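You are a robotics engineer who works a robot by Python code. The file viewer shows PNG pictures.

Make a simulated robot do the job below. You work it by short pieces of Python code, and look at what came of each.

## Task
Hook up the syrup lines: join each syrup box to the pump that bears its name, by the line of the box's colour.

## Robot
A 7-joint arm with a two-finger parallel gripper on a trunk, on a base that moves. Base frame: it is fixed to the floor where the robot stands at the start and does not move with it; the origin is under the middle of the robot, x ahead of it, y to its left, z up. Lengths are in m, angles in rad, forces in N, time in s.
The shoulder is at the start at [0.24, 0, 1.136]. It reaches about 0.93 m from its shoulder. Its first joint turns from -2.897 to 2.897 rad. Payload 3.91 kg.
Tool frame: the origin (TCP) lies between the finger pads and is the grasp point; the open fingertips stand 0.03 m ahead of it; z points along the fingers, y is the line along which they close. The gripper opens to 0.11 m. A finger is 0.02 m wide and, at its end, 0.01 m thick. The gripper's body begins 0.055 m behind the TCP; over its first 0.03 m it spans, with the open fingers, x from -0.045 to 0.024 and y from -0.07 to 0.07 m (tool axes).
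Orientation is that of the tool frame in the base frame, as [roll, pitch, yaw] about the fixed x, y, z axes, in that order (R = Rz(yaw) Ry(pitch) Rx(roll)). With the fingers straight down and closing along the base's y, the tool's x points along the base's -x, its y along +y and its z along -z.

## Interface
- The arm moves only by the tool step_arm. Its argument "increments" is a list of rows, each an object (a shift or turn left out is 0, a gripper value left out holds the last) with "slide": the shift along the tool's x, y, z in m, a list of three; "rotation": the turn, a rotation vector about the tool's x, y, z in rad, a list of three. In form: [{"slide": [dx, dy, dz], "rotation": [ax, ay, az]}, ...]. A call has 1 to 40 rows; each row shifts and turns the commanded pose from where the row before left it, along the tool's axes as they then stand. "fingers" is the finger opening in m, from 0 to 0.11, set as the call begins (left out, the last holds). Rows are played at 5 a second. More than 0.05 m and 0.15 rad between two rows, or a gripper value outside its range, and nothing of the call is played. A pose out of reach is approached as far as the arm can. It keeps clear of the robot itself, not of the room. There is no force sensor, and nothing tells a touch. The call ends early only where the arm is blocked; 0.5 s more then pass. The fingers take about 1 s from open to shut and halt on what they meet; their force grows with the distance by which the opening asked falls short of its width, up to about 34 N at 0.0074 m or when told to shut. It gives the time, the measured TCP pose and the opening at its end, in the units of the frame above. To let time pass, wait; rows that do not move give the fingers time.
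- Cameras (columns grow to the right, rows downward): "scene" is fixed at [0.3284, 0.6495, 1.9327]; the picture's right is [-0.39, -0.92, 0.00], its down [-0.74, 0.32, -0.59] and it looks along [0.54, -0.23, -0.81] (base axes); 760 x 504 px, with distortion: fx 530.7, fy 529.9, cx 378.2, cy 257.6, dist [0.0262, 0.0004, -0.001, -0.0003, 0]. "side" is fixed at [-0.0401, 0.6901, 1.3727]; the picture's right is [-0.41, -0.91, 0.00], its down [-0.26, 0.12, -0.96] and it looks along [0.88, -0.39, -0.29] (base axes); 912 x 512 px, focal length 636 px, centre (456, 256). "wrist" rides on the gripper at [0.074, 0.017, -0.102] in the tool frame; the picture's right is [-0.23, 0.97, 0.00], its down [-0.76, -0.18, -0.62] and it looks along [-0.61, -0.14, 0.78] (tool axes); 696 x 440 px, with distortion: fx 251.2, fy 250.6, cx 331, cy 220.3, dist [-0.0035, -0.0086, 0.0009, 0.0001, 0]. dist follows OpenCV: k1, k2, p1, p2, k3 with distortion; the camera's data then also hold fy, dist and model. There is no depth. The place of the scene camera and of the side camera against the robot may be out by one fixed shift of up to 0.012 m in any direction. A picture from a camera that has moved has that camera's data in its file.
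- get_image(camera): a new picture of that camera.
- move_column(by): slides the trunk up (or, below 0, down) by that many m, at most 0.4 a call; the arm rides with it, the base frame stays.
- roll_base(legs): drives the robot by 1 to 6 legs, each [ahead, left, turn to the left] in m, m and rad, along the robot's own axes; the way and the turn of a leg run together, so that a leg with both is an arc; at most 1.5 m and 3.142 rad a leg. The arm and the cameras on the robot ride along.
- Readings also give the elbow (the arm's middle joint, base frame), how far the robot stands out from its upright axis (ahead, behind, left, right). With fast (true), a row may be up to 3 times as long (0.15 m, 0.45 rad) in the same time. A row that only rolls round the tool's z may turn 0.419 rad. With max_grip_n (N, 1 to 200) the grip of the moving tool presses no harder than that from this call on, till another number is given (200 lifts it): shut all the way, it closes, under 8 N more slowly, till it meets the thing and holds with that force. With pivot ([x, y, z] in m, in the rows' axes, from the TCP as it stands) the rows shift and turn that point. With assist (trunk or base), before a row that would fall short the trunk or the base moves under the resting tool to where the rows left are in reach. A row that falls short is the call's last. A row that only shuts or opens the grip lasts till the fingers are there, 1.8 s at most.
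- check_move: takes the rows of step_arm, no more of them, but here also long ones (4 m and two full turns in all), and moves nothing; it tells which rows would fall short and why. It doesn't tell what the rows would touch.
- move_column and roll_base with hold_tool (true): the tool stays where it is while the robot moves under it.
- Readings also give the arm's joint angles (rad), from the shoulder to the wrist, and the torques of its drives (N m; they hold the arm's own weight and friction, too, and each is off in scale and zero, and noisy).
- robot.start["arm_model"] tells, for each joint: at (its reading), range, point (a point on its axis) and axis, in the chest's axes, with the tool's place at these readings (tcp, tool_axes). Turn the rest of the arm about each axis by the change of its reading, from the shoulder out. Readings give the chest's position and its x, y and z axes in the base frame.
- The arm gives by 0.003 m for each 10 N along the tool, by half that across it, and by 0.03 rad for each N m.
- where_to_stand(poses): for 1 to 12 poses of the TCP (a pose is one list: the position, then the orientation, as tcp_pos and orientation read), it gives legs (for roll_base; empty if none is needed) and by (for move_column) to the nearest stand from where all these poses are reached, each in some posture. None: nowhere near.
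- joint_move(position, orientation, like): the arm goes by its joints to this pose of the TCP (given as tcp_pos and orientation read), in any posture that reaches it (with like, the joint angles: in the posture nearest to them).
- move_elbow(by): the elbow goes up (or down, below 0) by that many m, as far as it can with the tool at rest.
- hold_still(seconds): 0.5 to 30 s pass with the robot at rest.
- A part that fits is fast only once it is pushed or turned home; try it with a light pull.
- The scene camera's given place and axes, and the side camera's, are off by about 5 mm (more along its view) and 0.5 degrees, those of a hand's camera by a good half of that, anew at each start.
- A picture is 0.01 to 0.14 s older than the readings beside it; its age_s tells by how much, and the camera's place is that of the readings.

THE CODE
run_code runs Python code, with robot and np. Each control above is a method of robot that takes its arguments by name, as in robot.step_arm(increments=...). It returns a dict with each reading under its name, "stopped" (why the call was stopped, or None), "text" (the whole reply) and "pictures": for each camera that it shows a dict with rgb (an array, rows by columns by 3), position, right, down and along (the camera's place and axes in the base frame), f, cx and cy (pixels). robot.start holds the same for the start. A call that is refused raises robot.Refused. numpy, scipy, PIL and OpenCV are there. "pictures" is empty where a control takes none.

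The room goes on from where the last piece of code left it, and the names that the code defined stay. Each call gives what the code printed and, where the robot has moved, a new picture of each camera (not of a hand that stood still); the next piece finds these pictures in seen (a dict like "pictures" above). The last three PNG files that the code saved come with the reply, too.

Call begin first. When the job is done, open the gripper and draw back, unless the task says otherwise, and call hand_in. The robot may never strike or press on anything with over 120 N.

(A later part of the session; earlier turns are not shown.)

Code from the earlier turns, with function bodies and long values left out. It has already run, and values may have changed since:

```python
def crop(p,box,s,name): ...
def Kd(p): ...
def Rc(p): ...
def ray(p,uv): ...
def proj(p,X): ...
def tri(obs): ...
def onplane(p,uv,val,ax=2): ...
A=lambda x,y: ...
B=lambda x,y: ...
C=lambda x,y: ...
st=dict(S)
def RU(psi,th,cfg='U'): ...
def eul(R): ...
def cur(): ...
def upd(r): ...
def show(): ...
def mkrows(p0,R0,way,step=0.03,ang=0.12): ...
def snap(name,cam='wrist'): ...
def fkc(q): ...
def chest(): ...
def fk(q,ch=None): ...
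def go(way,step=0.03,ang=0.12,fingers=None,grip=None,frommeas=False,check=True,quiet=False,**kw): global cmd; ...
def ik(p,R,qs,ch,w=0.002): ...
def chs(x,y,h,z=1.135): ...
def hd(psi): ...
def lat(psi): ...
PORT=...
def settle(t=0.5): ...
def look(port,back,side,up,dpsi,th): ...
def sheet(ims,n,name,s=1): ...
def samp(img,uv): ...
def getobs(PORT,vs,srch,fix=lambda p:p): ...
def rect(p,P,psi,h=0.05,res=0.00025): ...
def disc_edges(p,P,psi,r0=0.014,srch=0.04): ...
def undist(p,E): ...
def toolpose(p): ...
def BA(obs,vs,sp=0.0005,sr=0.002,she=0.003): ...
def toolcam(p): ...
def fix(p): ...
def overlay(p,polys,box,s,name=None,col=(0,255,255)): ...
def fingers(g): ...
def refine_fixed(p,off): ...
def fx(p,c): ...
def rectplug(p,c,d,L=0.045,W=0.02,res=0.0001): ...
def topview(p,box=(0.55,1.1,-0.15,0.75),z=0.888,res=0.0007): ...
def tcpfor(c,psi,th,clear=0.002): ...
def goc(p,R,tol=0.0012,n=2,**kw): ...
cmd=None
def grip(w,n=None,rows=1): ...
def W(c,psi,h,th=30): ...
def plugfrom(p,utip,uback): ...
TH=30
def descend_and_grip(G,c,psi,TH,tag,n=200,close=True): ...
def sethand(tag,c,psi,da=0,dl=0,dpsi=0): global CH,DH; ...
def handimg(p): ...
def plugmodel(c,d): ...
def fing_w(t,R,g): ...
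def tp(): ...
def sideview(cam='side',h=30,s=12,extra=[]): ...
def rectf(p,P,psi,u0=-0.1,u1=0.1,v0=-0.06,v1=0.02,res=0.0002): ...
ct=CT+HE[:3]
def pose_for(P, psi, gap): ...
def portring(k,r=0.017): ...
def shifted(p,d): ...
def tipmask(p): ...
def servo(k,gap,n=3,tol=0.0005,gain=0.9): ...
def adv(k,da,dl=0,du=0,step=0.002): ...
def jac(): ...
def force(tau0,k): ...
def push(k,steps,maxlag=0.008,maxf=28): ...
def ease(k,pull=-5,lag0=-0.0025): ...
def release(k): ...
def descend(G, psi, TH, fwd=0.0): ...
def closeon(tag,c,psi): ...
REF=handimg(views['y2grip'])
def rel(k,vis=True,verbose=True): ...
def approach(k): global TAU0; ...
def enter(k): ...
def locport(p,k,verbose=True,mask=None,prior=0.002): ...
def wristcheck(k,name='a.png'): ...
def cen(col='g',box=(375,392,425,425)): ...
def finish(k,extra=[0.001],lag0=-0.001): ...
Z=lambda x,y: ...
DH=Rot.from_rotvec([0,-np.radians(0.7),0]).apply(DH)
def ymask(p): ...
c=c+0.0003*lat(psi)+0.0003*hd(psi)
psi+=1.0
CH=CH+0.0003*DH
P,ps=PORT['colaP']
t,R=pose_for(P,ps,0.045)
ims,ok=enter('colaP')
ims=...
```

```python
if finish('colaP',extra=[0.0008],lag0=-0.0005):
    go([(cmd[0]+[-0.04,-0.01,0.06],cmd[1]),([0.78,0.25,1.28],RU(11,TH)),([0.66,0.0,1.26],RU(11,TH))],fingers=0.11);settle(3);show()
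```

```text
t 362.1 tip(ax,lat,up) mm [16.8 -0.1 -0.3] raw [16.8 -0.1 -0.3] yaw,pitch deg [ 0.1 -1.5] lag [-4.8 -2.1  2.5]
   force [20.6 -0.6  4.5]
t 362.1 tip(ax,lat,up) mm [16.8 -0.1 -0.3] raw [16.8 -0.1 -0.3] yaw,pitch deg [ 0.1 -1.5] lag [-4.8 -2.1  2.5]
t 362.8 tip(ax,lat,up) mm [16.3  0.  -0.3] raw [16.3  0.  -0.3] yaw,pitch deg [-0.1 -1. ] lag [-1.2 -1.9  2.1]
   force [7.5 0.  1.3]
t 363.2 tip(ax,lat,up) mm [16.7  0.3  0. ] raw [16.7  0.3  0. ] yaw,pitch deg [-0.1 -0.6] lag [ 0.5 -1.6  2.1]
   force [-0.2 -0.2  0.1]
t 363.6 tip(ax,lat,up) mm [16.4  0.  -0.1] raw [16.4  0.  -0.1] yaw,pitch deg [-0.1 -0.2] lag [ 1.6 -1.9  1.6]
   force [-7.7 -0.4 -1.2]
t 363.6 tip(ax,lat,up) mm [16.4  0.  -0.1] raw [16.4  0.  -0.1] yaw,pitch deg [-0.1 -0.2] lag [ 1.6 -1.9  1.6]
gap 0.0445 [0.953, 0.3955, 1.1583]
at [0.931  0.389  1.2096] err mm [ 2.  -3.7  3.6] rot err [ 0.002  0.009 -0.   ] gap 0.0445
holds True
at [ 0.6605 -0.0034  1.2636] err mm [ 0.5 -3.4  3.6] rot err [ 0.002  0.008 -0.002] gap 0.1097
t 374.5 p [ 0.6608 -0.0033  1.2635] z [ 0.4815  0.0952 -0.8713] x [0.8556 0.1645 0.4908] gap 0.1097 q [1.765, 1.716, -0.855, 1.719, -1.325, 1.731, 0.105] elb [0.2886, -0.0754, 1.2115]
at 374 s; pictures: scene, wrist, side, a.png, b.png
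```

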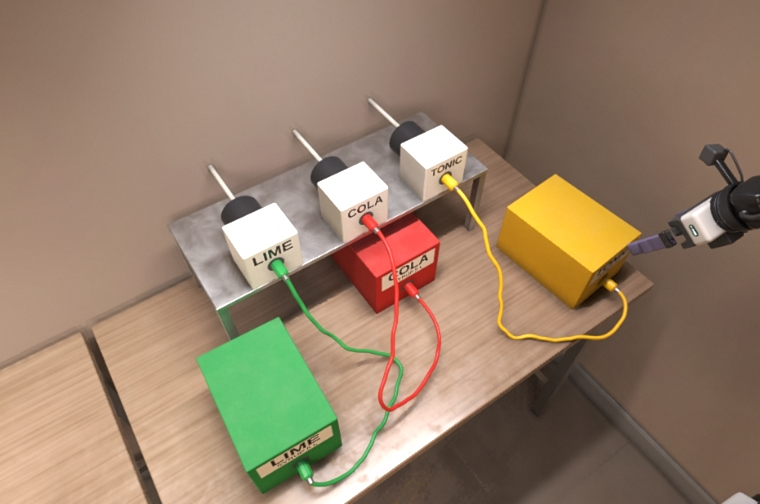

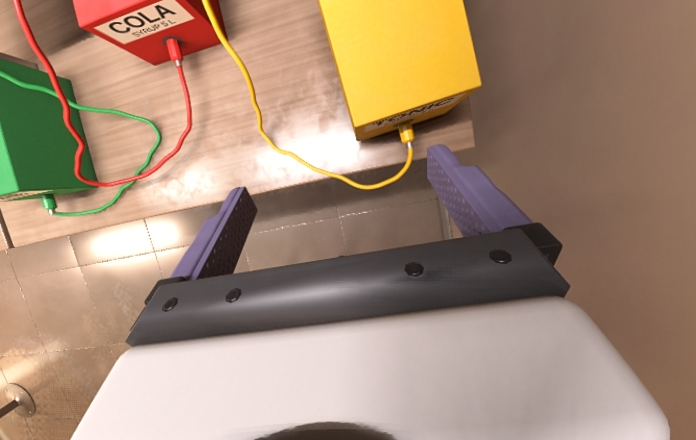

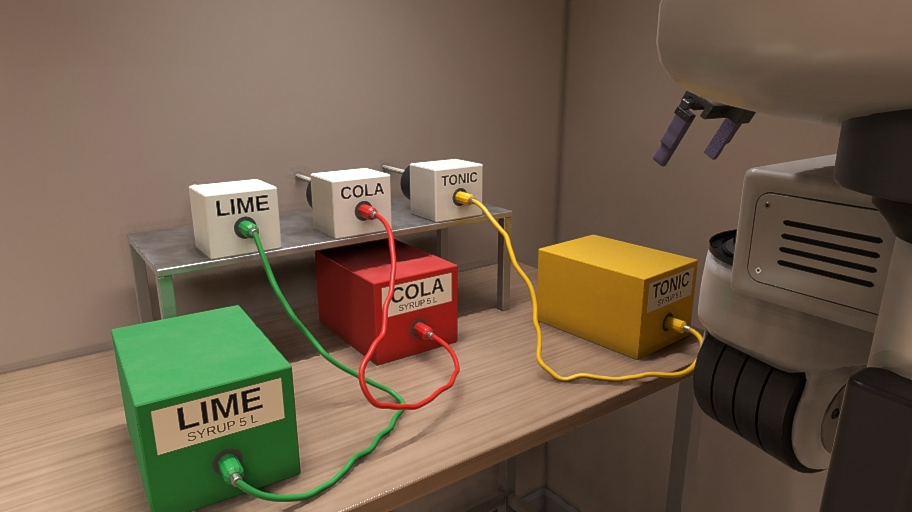

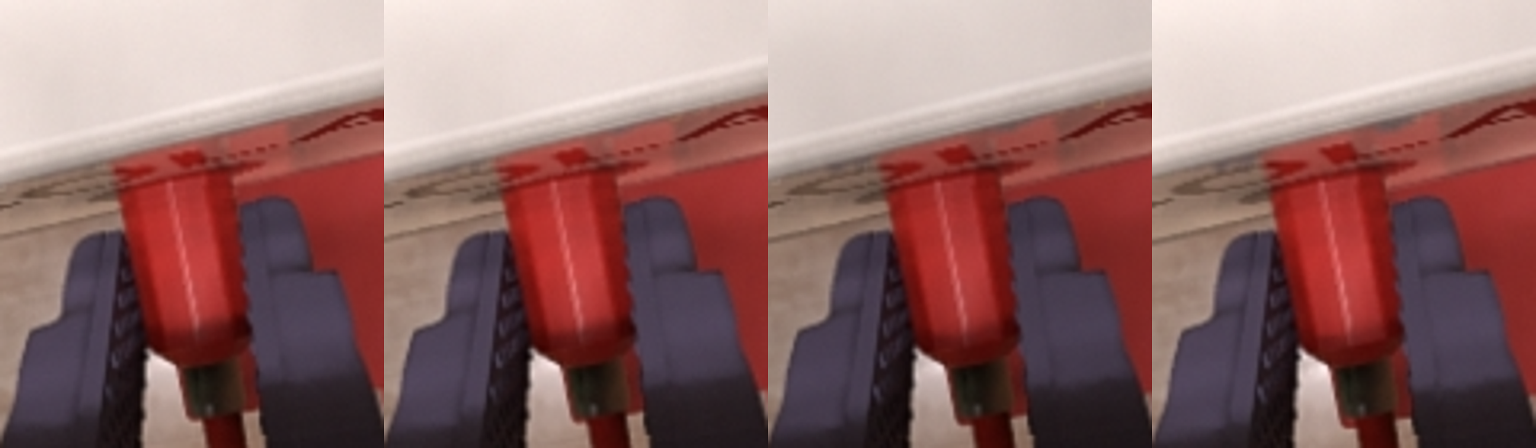

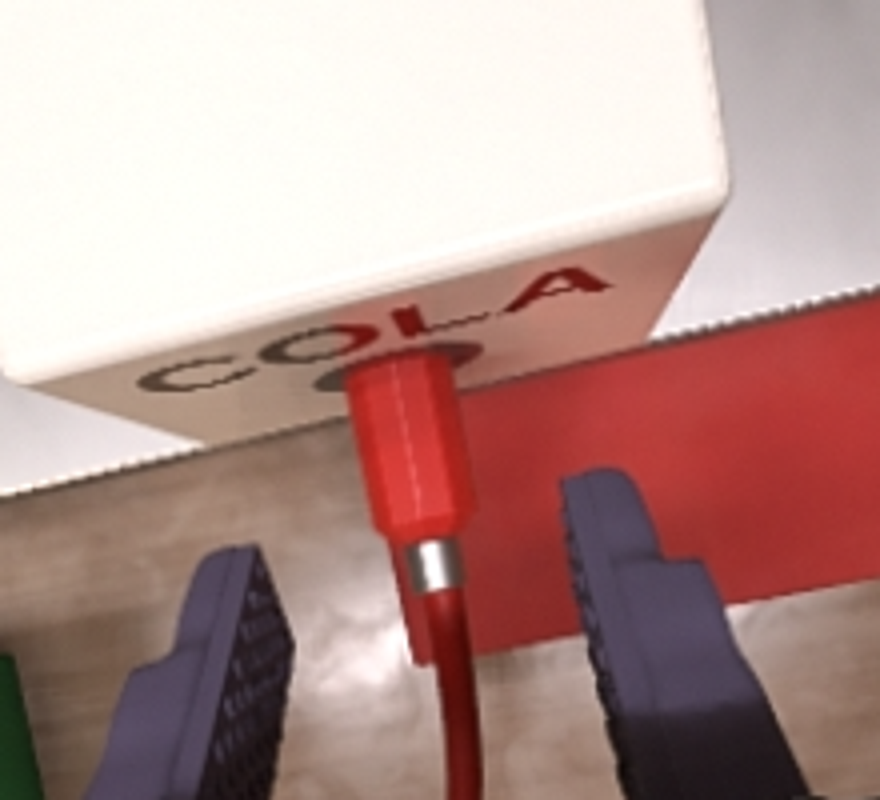

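```python
from PIL import Image
import numpy as np
a=robot.get_image(camera='scene'); b=robot.get_image(camera='side')
S=a['pictures']['scene']['rgb']; D=b['pictures']['side']['rgb']
print(b['text'][:1200])
print(PORT)
Image.fromarray(S).resize((1520,1008),Image.LANCZOS).save('final_scene.png')
Image.fromarray(D).resize((1824,1024),Image.LANCZOS).save('final_side.png')
S0=robot.start['pictures']['scene']['rgb']
Image.fromarray(S0).resize((1520,1008),Image.LANCZOS).save('start_scene.png')
```

```text
taken
{'limeP': [array([0.9442, 0.597 , 1.1346]), 11.187648453036408], 'colaP': [array([0.9832, 0.401 , 1.1348]), 11.12309602170792], 'tonicP': [array([1.0221, 0.2052, 1.1354]), 11.205203597761798], 'colaB': [array([0.9275, 0.3267, 0.9296]), 11.209006933166766], 'limeB': [array([0.6515, 0.6695, 0.929 ]), 8.70959528397383], 'tonicB': [array([ 0.7699, -0.0878,  0.9294]), 16.153294715290038]}
at 374 s; pictures: final_scene.png, final_side.png, start_scene.png
```

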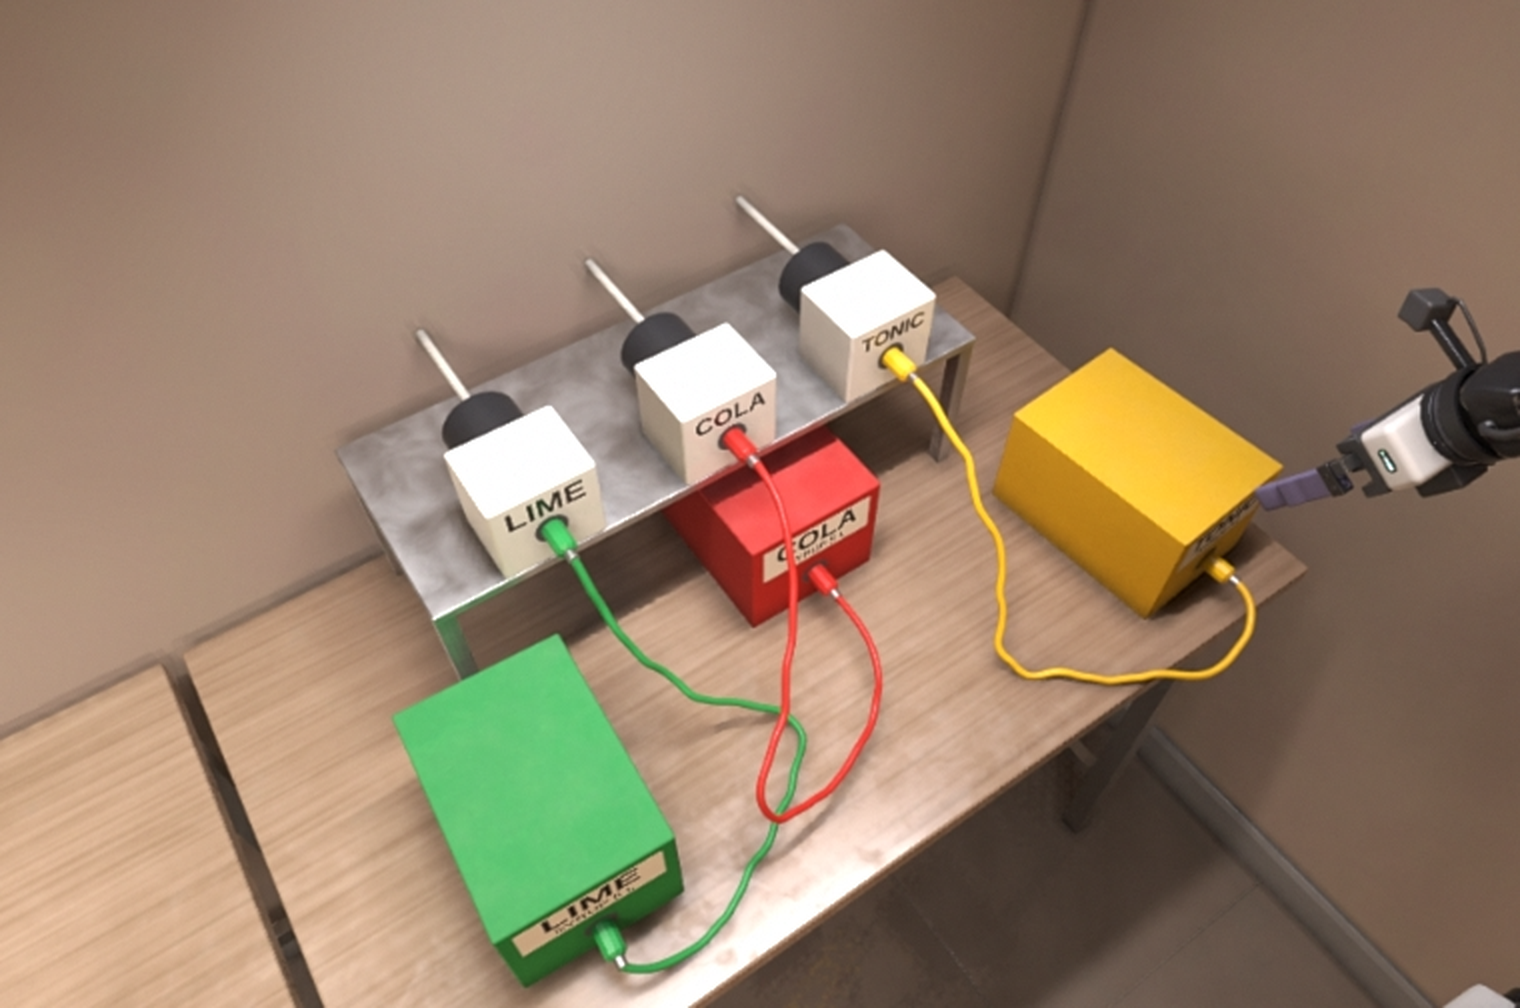

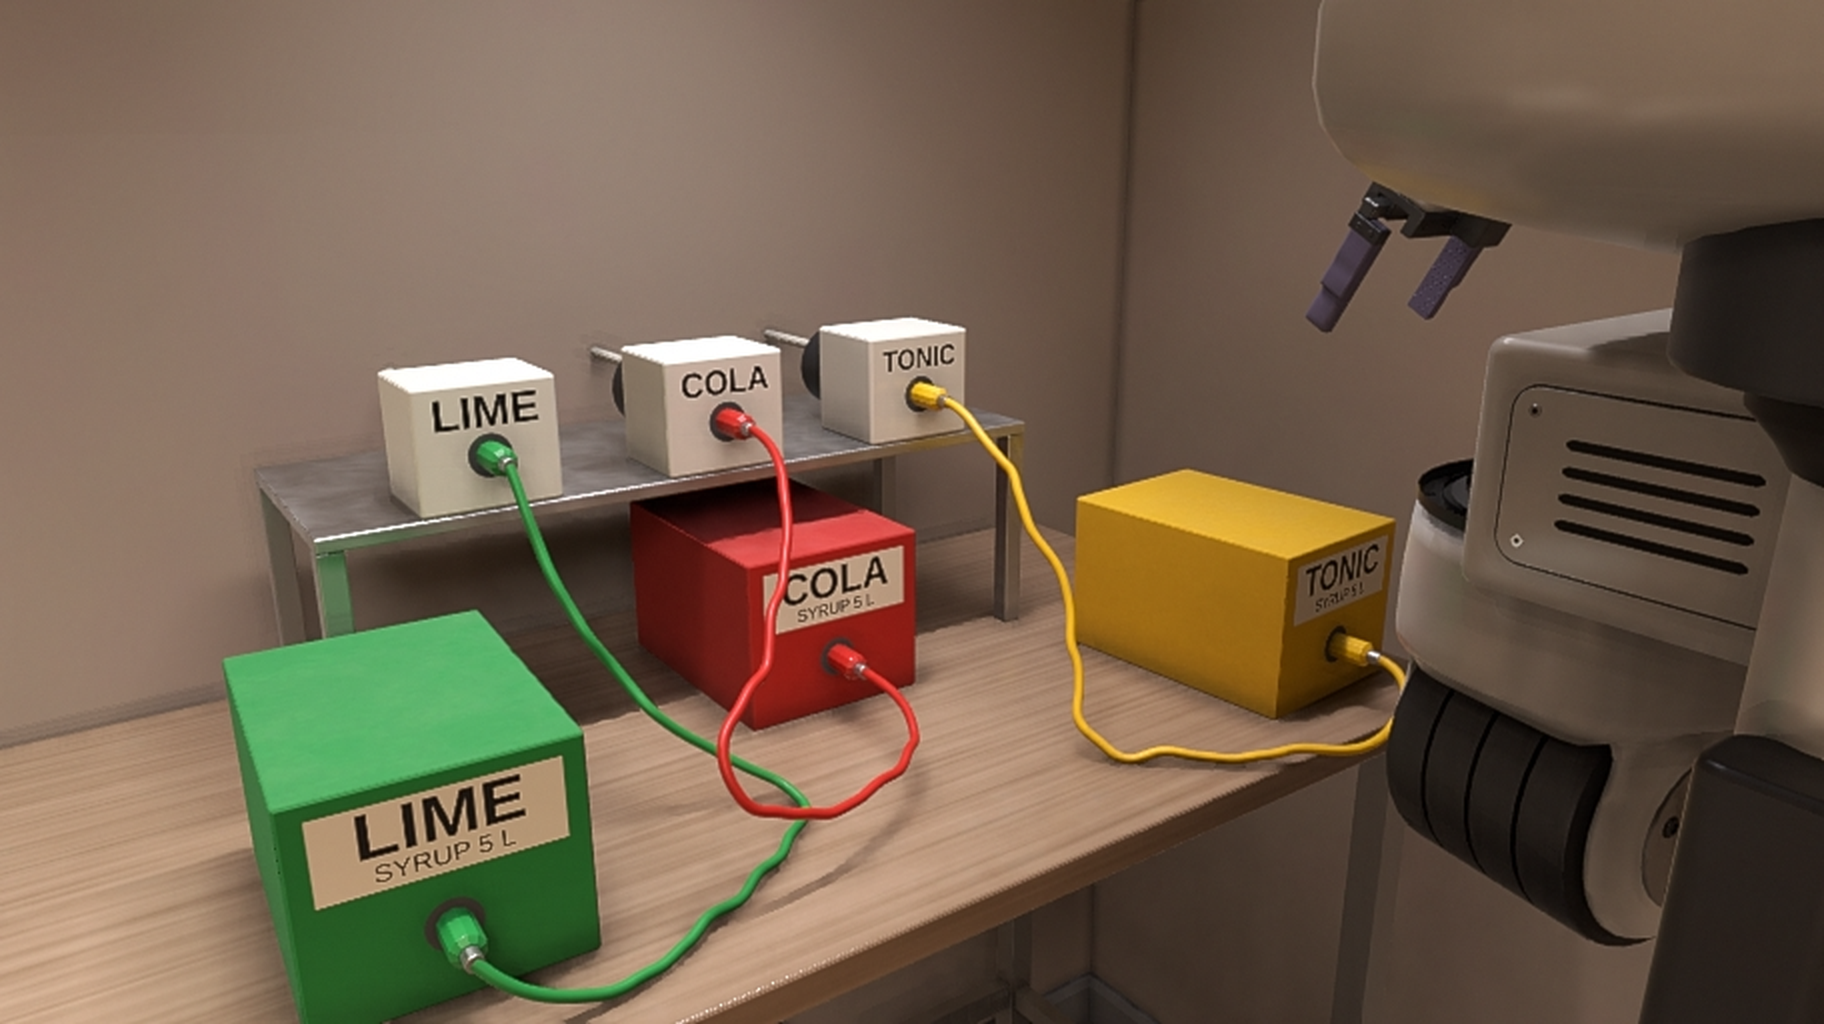

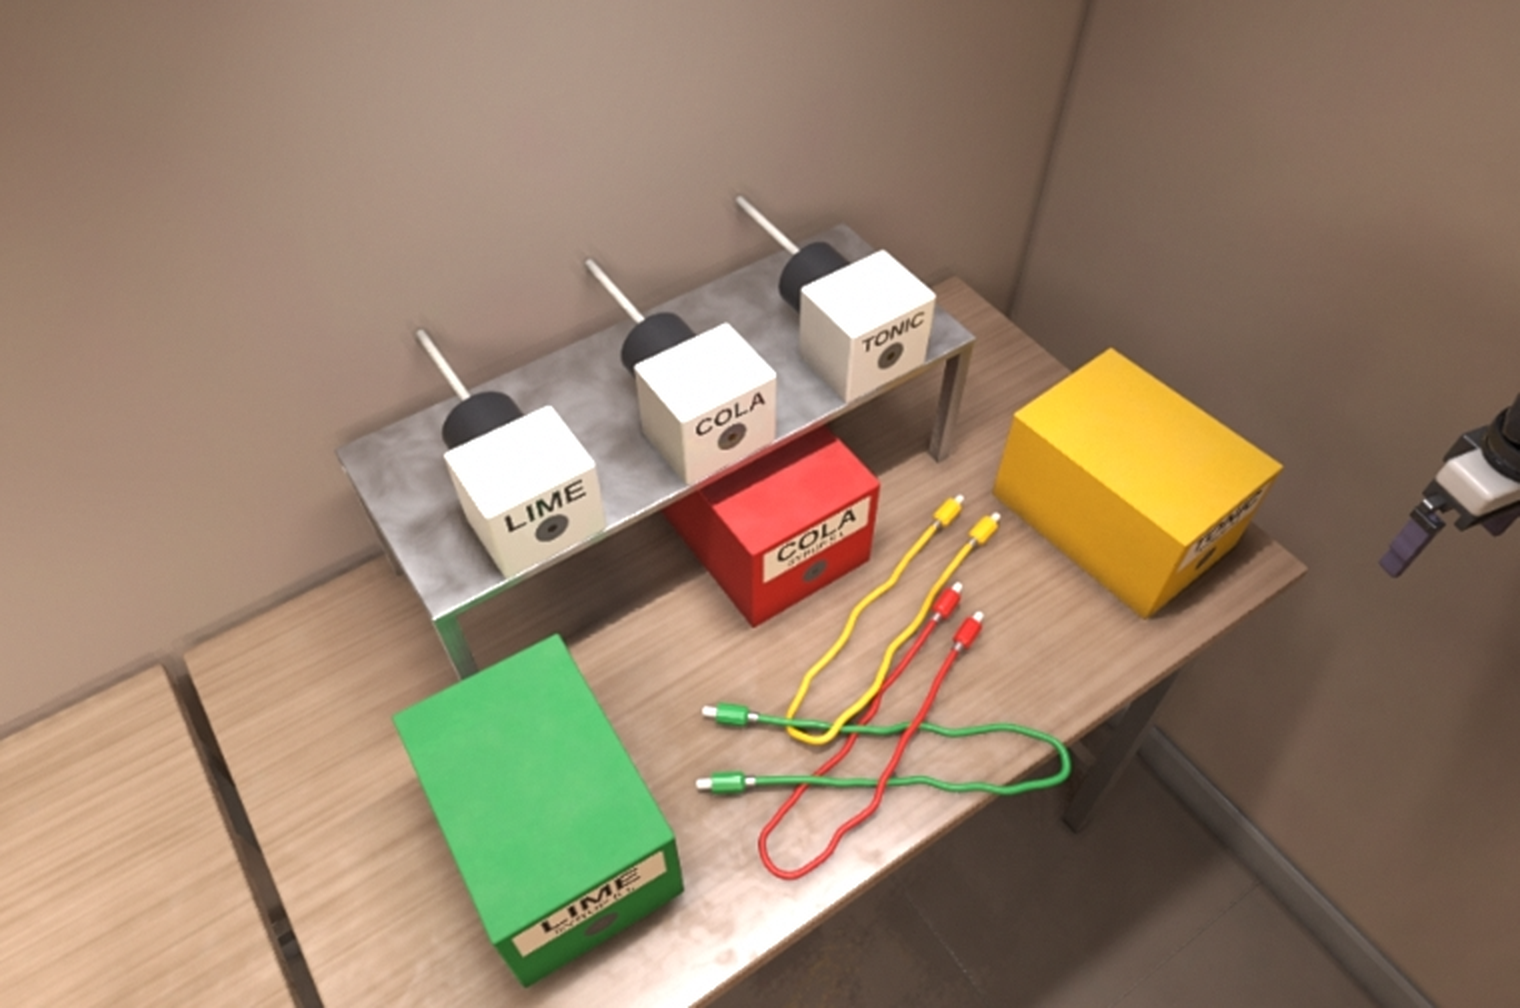

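Request:
hand_in()

```text
Handed in.
```

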